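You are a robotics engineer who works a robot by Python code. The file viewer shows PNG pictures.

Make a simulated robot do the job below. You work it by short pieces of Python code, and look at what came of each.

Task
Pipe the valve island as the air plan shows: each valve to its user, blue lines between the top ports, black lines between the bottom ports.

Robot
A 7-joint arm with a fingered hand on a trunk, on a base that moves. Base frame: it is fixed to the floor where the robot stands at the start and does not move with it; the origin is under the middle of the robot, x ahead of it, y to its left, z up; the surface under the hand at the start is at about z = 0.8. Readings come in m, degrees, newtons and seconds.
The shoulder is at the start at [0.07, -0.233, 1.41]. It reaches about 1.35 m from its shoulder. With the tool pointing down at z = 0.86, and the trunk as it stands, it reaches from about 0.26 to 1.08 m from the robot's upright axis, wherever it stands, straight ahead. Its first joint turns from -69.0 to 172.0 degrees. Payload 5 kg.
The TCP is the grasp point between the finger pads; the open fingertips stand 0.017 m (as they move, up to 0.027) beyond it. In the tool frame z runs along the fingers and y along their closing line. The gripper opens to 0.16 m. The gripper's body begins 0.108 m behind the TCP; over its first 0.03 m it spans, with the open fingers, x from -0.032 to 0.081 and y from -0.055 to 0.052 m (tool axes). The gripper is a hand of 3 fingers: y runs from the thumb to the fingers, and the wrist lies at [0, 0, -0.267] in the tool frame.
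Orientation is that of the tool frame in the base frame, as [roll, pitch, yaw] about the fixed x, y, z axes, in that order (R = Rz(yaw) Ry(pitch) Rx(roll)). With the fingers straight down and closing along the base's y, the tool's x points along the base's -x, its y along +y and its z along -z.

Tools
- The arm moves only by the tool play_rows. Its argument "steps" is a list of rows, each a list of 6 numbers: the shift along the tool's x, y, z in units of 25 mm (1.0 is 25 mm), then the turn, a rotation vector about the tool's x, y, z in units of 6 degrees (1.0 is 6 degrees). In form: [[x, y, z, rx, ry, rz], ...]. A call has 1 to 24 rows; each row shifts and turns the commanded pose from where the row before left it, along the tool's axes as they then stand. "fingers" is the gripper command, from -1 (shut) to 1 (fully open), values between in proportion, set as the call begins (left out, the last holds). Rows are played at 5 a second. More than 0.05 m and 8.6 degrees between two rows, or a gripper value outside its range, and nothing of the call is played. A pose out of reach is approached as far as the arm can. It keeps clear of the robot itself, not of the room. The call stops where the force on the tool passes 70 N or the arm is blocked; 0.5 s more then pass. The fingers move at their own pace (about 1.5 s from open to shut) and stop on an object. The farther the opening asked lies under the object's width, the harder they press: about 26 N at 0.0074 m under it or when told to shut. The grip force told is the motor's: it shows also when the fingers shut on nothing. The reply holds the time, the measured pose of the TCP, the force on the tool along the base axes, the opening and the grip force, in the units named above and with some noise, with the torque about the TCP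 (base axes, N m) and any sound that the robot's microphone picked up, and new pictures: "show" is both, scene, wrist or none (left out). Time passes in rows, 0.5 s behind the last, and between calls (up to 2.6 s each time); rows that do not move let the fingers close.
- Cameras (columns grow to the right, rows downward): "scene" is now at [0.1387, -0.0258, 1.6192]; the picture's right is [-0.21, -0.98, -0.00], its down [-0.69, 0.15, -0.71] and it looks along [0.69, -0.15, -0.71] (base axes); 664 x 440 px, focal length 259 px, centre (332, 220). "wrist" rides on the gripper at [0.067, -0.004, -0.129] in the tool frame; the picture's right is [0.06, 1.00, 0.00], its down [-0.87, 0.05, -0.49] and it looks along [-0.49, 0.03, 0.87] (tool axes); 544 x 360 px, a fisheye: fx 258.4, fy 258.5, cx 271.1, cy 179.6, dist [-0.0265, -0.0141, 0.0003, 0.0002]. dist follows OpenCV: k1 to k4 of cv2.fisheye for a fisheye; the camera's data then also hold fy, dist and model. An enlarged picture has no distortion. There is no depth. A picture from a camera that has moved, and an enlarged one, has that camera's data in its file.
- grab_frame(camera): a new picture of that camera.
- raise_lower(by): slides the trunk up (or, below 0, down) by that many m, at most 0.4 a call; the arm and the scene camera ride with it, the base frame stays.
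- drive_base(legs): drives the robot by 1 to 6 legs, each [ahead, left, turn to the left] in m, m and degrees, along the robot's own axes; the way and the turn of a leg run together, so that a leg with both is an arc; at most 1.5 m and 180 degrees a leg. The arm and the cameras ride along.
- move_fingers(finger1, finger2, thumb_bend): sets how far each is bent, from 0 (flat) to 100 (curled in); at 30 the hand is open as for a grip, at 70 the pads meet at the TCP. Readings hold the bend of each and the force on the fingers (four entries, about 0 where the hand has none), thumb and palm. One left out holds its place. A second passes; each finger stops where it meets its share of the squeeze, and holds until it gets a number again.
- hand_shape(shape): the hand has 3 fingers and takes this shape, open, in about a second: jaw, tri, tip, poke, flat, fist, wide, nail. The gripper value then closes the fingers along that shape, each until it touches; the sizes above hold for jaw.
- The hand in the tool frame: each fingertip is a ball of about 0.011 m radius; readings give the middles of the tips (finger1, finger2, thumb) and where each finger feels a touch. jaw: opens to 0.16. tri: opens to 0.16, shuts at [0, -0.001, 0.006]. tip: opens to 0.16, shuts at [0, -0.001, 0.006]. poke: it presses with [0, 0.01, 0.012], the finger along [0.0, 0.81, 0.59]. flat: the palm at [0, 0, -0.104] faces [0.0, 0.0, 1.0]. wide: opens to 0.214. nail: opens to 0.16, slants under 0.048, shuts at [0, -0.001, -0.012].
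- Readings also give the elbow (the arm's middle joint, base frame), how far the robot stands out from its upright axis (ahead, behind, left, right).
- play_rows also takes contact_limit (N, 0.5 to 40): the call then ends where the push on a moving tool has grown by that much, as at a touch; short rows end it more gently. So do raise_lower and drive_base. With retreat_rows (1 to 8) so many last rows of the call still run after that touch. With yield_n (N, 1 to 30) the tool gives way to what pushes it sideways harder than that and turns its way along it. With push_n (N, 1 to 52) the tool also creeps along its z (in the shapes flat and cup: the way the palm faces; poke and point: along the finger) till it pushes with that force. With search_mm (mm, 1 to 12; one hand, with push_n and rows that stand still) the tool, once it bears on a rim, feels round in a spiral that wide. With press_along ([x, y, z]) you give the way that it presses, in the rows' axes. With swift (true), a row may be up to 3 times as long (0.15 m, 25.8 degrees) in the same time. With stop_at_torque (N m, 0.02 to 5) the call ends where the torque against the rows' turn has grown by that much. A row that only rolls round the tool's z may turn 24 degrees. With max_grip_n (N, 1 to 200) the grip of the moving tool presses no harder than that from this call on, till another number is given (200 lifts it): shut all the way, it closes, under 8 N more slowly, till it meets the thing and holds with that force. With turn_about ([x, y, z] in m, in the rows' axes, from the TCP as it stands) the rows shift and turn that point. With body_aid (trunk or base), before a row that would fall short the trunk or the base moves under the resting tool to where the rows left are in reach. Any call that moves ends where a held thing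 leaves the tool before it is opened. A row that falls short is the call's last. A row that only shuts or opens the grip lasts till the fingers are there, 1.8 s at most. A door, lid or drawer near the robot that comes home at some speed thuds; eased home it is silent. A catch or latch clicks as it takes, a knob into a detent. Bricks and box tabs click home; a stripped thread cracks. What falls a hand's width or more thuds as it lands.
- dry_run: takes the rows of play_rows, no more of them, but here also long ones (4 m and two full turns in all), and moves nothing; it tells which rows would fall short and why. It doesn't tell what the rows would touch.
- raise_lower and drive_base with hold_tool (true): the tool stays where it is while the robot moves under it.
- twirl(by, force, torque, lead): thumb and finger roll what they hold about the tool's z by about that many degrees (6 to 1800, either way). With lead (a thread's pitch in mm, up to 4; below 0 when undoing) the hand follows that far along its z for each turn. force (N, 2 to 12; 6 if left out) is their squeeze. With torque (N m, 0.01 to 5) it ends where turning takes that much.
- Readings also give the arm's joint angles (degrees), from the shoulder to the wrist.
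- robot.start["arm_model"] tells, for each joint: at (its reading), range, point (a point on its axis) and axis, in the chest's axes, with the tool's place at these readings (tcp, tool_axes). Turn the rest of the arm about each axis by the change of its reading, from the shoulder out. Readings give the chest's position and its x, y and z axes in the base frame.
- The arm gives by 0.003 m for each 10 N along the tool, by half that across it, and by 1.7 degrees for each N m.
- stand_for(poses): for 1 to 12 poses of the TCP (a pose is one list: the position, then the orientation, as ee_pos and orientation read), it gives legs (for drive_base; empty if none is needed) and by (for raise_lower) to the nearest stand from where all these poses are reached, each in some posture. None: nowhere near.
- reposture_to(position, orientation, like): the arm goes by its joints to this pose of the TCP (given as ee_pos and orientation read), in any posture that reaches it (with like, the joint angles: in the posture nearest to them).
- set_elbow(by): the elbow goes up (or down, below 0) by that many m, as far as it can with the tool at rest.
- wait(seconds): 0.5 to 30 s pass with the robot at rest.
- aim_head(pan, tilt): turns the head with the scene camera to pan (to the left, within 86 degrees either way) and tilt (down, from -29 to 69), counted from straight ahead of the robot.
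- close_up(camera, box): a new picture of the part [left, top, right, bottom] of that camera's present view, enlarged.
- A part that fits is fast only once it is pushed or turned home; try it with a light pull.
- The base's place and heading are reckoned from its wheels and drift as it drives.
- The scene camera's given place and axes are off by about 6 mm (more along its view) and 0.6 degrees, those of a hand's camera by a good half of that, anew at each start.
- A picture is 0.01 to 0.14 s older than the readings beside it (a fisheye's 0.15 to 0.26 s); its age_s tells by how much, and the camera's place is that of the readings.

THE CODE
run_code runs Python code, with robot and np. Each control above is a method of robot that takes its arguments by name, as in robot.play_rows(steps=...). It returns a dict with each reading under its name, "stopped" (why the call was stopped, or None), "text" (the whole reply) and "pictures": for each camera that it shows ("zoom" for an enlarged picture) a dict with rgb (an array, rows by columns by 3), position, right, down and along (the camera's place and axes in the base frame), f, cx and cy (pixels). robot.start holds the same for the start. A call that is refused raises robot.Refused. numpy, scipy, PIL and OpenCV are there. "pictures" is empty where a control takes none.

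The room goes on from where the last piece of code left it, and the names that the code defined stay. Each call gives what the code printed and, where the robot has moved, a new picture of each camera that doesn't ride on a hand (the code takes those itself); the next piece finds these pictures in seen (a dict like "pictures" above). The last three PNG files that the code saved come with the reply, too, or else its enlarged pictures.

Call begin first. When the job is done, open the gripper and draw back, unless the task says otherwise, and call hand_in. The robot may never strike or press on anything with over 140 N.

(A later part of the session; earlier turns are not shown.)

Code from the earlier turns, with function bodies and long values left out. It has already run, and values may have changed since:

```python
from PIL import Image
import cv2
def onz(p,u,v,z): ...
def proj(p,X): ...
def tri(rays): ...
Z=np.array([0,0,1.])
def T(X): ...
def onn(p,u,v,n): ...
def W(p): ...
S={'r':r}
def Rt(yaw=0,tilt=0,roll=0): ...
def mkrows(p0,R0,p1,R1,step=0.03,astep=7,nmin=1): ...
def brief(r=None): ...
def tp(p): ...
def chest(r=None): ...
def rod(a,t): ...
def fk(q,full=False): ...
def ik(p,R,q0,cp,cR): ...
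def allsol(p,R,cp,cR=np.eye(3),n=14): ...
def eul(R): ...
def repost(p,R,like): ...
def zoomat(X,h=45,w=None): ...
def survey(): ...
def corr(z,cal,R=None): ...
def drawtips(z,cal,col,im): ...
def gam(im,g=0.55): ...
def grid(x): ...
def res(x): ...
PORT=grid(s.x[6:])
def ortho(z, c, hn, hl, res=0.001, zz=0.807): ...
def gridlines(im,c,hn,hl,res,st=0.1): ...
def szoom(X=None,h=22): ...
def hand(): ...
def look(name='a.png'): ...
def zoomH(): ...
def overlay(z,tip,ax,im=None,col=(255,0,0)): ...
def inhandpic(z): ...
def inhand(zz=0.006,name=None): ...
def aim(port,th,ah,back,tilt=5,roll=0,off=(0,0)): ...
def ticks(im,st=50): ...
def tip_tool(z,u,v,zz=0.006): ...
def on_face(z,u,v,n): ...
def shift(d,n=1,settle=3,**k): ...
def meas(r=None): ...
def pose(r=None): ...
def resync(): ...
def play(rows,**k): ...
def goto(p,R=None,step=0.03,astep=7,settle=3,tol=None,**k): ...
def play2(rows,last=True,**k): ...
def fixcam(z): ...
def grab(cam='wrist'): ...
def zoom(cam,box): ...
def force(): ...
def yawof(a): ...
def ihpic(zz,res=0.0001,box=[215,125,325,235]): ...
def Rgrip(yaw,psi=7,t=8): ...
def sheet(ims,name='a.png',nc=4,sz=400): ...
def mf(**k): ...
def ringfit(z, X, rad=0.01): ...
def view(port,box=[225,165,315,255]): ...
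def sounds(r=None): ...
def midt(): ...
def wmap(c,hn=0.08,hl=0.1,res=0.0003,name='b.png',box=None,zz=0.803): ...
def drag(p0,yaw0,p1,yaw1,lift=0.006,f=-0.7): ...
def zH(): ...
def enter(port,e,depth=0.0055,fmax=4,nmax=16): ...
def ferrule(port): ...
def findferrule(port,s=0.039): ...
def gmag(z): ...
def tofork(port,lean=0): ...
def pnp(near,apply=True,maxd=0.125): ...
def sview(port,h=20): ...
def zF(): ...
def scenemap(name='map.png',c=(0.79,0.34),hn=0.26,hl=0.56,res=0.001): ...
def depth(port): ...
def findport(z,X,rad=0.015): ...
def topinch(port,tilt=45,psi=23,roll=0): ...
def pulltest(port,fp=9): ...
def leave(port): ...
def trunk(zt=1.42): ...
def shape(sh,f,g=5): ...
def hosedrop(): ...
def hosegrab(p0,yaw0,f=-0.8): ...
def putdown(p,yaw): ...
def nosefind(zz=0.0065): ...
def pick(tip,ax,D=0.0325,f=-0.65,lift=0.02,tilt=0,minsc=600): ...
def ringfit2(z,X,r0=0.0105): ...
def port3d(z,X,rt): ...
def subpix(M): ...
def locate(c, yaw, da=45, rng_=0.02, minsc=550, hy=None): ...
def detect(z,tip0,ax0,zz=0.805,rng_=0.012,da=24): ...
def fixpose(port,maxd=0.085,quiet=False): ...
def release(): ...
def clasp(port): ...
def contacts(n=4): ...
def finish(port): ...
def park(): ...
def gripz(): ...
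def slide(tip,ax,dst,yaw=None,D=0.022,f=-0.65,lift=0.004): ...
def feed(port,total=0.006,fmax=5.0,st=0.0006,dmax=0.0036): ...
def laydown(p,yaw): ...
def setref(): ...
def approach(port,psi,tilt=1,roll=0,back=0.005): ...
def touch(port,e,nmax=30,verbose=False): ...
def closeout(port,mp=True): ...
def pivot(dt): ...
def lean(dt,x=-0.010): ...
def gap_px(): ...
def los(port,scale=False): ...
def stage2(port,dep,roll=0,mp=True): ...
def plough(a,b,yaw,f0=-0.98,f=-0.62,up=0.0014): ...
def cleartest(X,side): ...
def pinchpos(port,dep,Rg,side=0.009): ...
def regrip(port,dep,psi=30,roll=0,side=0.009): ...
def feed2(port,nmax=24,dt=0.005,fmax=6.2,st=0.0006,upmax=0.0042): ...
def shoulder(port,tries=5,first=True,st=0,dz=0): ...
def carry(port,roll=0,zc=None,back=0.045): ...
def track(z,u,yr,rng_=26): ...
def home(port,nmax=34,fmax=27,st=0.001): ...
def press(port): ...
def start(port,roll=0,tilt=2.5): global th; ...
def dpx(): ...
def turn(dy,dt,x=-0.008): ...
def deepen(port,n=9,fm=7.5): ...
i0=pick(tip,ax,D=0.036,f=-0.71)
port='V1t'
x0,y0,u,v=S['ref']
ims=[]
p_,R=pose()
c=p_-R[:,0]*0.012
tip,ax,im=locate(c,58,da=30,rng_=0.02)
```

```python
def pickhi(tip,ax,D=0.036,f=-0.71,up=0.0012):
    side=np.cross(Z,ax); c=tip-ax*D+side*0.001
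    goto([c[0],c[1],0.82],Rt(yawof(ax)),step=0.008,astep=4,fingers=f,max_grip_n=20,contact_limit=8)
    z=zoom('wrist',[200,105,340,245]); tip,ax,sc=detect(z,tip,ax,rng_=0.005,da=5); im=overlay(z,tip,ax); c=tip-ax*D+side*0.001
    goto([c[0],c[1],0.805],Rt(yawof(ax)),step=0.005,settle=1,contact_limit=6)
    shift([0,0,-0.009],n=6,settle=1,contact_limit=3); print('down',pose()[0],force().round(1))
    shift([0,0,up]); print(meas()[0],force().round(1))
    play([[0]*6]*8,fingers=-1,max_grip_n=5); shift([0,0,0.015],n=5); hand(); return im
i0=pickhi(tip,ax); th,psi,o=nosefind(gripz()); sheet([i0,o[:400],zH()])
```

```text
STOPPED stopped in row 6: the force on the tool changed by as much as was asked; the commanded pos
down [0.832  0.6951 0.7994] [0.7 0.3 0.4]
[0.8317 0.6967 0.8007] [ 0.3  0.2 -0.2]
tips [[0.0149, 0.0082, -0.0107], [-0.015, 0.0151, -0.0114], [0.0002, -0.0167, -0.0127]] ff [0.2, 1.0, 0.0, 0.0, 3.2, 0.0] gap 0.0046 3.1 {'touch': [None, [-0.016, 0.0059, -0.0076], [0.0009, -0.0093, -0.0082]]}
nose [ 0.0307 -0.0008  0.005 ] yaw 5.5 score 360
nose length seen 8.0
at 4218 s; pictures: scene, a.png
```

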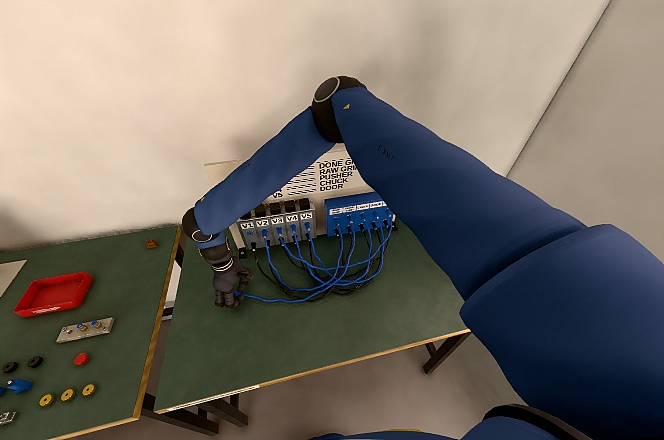

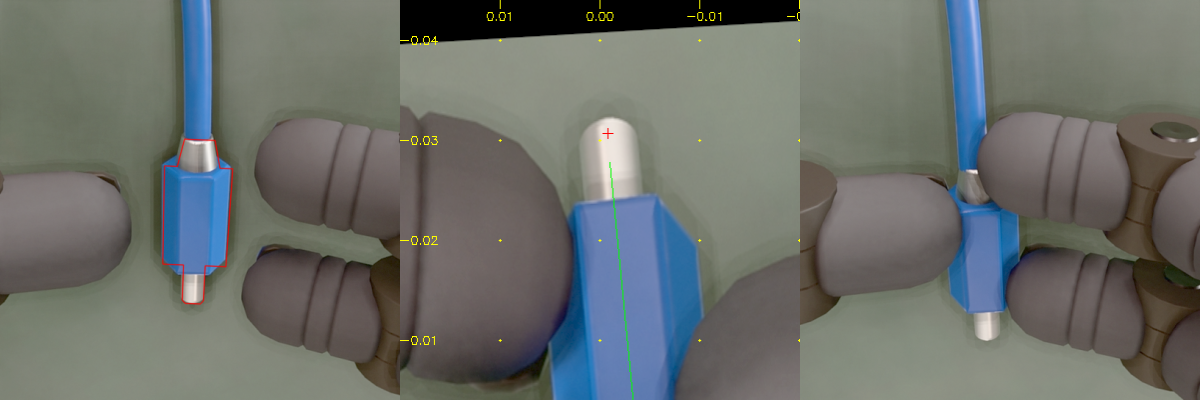

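```python
play([[0]*6]*4,fingers=-1,max_grip_n=6); hand(); carry(port,roll=-9,back=0.075,zc=0.975); dep,ims=start(port,roll=-9); sheet(ims+[sview(port)],nc=3)
```

```text
tips [[0.0149, 0.0082, -0.0107], [-0.015, 0.0151, -0.0114], [0.0002, -0.0167, -0.0127]] ff [0.1, 1.0, 0.0, 0.1, 3.2, 0.1] gap 0.0046 3.3 {'touch': [None, [-0.0162, 0.0068, -0.0069], [0.0015, -0.0086, -0.0081]]}
tips [[0.0149, 0.0082, -0.0107], [-0.015, 0.0151, -0.0114], [0.0002, -0.0167, -0.0127]] ff [0.2, 1.2, 0.1, 0.1, 3.0, 0.0] gap 0.0045 3.1 {'touch': [None, [-0.0156, 0.0054, -0.0079], [0.0003, -0.0089, -0.0077]]}
nose [ 0.0295 -0.0008  0.0072] yaw 5.0 score 235
nose length seen 8.4
ref -0.3 -52.6 54 51 90
aligned [ 5.9  1.6 -1.2] (0.0, -0.1, 0) [-0.7 -0.2  0.2] (np.float64(0.005868667441012221), 60)
5.2,0.5,-0.1 | 4.5,0.6,-0.1 | 3.8,-0.2,1.7 | 3.1,0.1,-0.4
touch [ 3.1  0.1 -0.4] (0.0, 2.0, 0) [-0.4  0.5 -0. ] 0.7 2.4 60
feed tilt 3.1 d0 -0.0 0.5:0.6/-0.1N(0) 1.1:1.7/0.2N(0) 1.5:2.3/0.2N(-1) 2.3:4.0/-0.2N(-3) 2.3:4.0/0.4N(-3) 2.4:4.6/0.6N(-3) 2.6:6.3/0.6N(-3) ^3.6:4.0/-0.2N(-5) 4.2:4.4/-0.5N(-7) 4.3:4.3/-0.3N(-8) 4.2:5.0/-0.1N(-7) 4.3:7.7/0.5N(-8) [-7.7 -0.4  0.5] [0.9, 2.5, 0.0, 0.1, 6.8, 0.1]
at 4254 s; pictures: scene, a.png
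```

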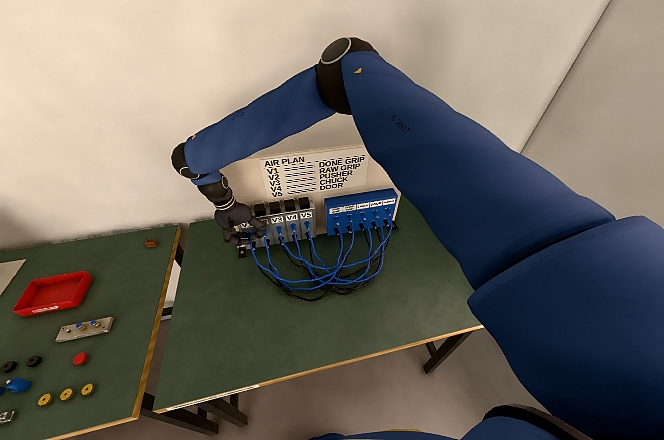

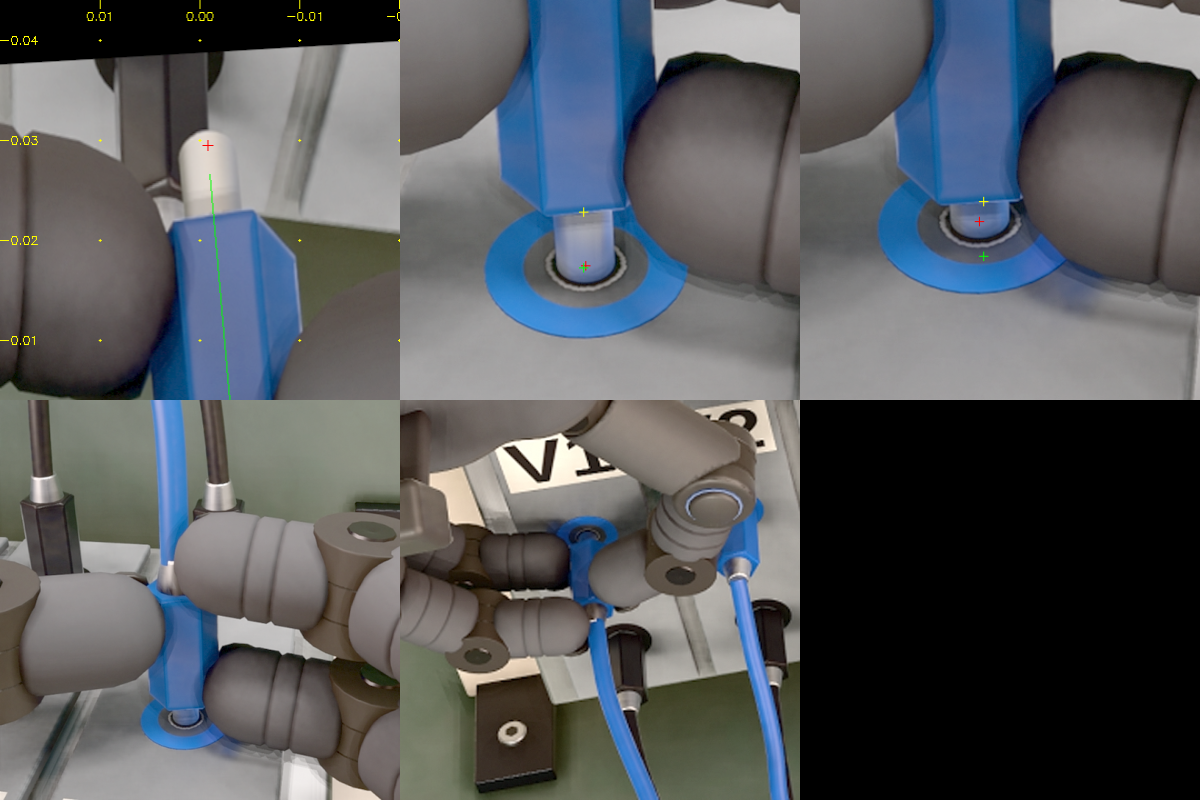

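```python
dep,_=deepen(port,n=4,fm=7.5); D,ims=regrip(port,min(dep,0.005)); sheet(ims[:4])
```

```text
4.3 (0.0, -8.8, 0) [-7.6 -0.1  0.9] [0.9, 2.5, 0.1, 0.0, 7.0, 0.1] [-0.0152, 0.0059, -0.0083]
4.9 (0.0, -11.0, 0) [-8.  -0.3 -0.1] [1.0, 2.3, 0.0, 0.0, 6.6, 0.0] [-0.0171, 0.0074, -0.0085]
fix [ 0.1 -2.   0.4] [('V1b', 54), ('V1t', 85), ('V2b', 69), ('V2t', 80)] [0.3 0.1 0.2 0.3]
fix [-0.1 -0.9  0.3] [('V1b', 56), ('V1t', 86), ('V2b', 50), ('V2t', 82)] [0.4 0.2 0.1 0.2]
fix [ 0.6  0.5 -0.4] [('V1b', 57), ('V1t', 57), ('V2b', 53)] [0.2 0.3 0.1]
[-0.4 -0.4  0.3]
contacts f2 [ 3.9 -8.7 -0.6] thumb [4.1 9.1 0.2] ff [0.0, 1.1, 0.0, 0.0, 3.0, 0.1] dy 0.0295 [ 0.3 -0.5  0.1]
  mid [-39.4  -0.5   0.6]
at 4283 s; pictures: scene, a.png
```

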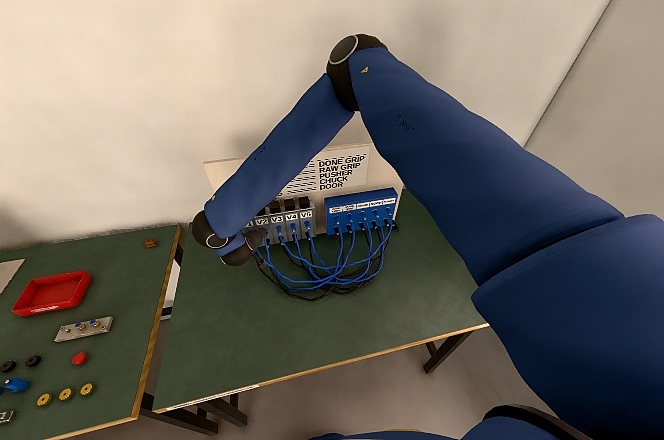

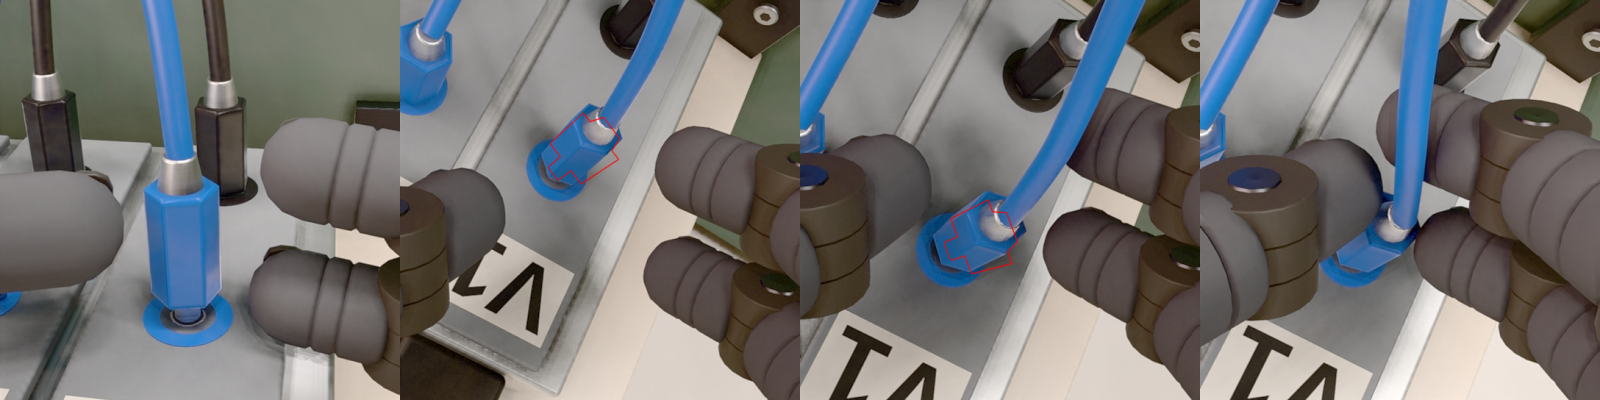

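```python
closeout(port)
```

```text
contacts f2 [ 2.9 -7.6  0.1] thumb [5.8 9.2 0.5] ff [0.0, 2.5, 0.0, 0.1, 5.2, 0.0] dy 0.0289 [-1.6 -1.1 -0.2]
contacts f2 [ 3.1 -7.6 -0.2] thumb [5.5 9.1 0.5] ff [0.0, 2.4, 0.0, 0.0, 5.4, 0.0] dy 0.0289 [-2.6 -1.4  0. ]
-40/-1:2 -39/-1:4 -39/-1:5 -40/0:7 -38/-0:8 -38/-1:8 -40/-1:10 -39/-1:11 -36/-1:13 -35/0:9 ['heard: snap'] mid [-34.6   2.2   0.4] [-9.4 -0.2 -0.3] [0.1, 14.3, 0.0, 0.0, 13.5, 0.1]
pull [4.5, 6.8, 6.8, 8.5] HOLDS
['U1b', 'U1t', 'U2b', 'U2t', 'U3b', 'U3t', 'U4b', 'U4t', 'U5b', 'U5t', 'V1b', 'V1t', 'V2b', 'V2t', 'V3b', 'V3t', 'V4b', 'V4t', 'V5b', 'V5t']
at 4326 s; pictures: scene, map.png, a.png
```

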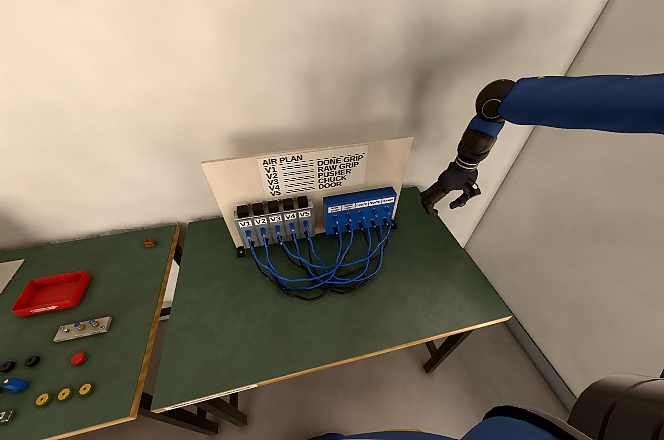

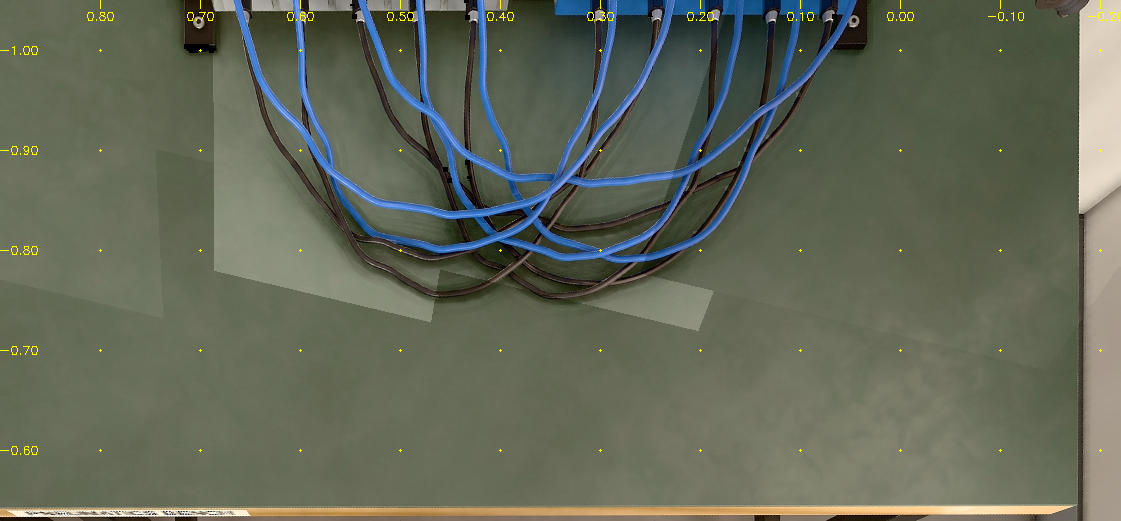

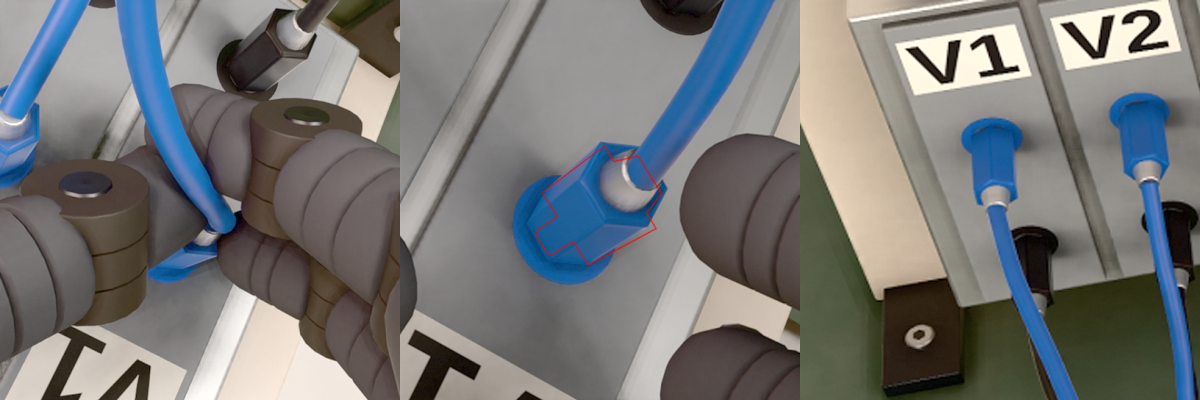

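```python
goto([0.74,-0.05,1.10],Rt(0,0)); S['r']=robot.hand_shape(shape='jaw'); play([[0]*6]*6,fingers=1,max_grip_n=200); robot.wait(seconds=3)
ims=[]
for row in ('Vt','Vb','Ut','Ub'):
    for i in range(1,6):
        k=row[0]+str(i)+row[1]; z=szoom(PORT[k]+np.array([-0.012,-0.006,0.006]),h=8); im=cv2.resize(gam(z['rgb'],0.65)[:,112:552],(260,260)); cv2.putText(im,k,(5,22),0,0.7,(255,255,0),2); ims.append(im)
sheet(ims,'a.png',nc=5,sz=260)
z=zoom('scene',[222,180,412,306]); Image.fromarray(cv2.resize(gam(z['rgb'],0.75),(1200,796))).save('b.png'); print(force().round(1),S['r']['finger_gap'])
```

```text
[-0.1 -0.1 -0.1] 0.1594
at 4334 s; pictures: scene, a.png, b.png
```

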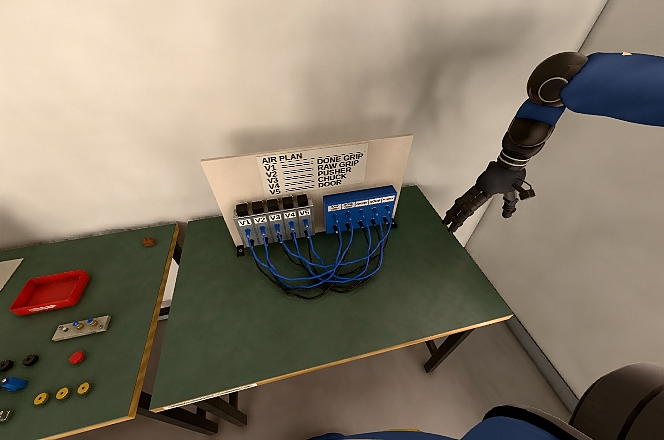

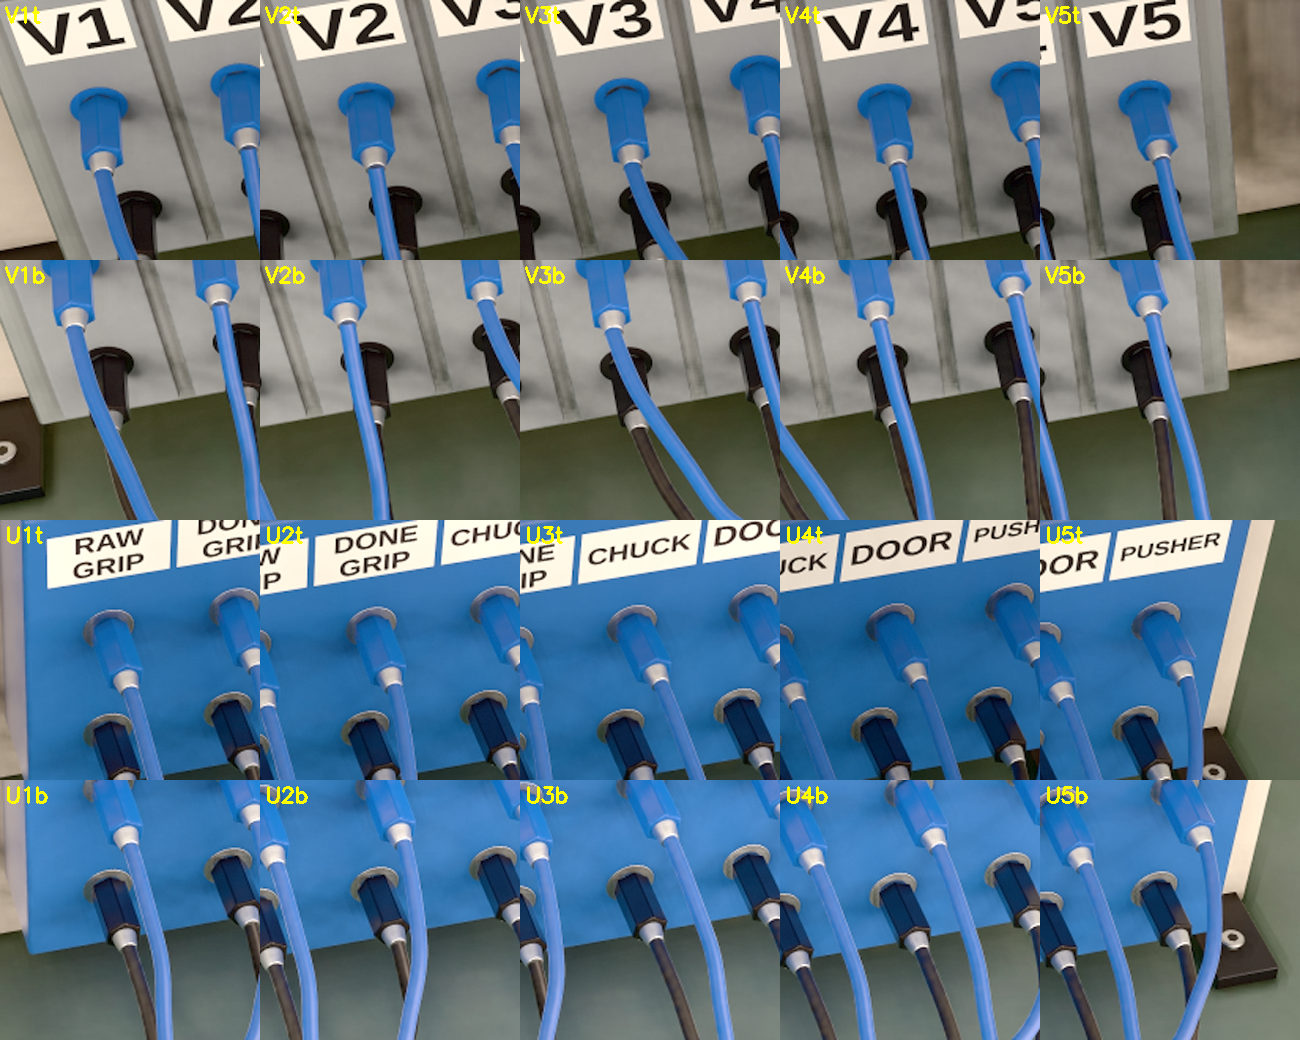

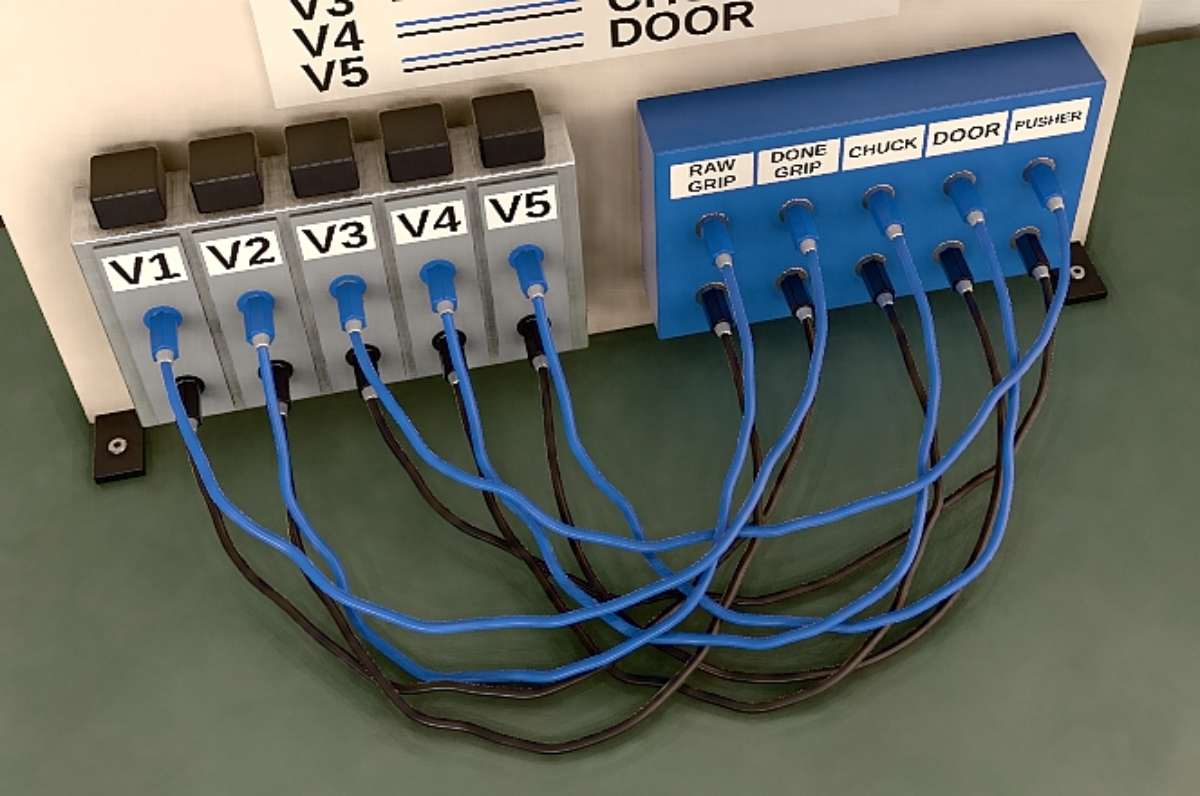

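Request:
hand_in()

```text
Handed in.
```

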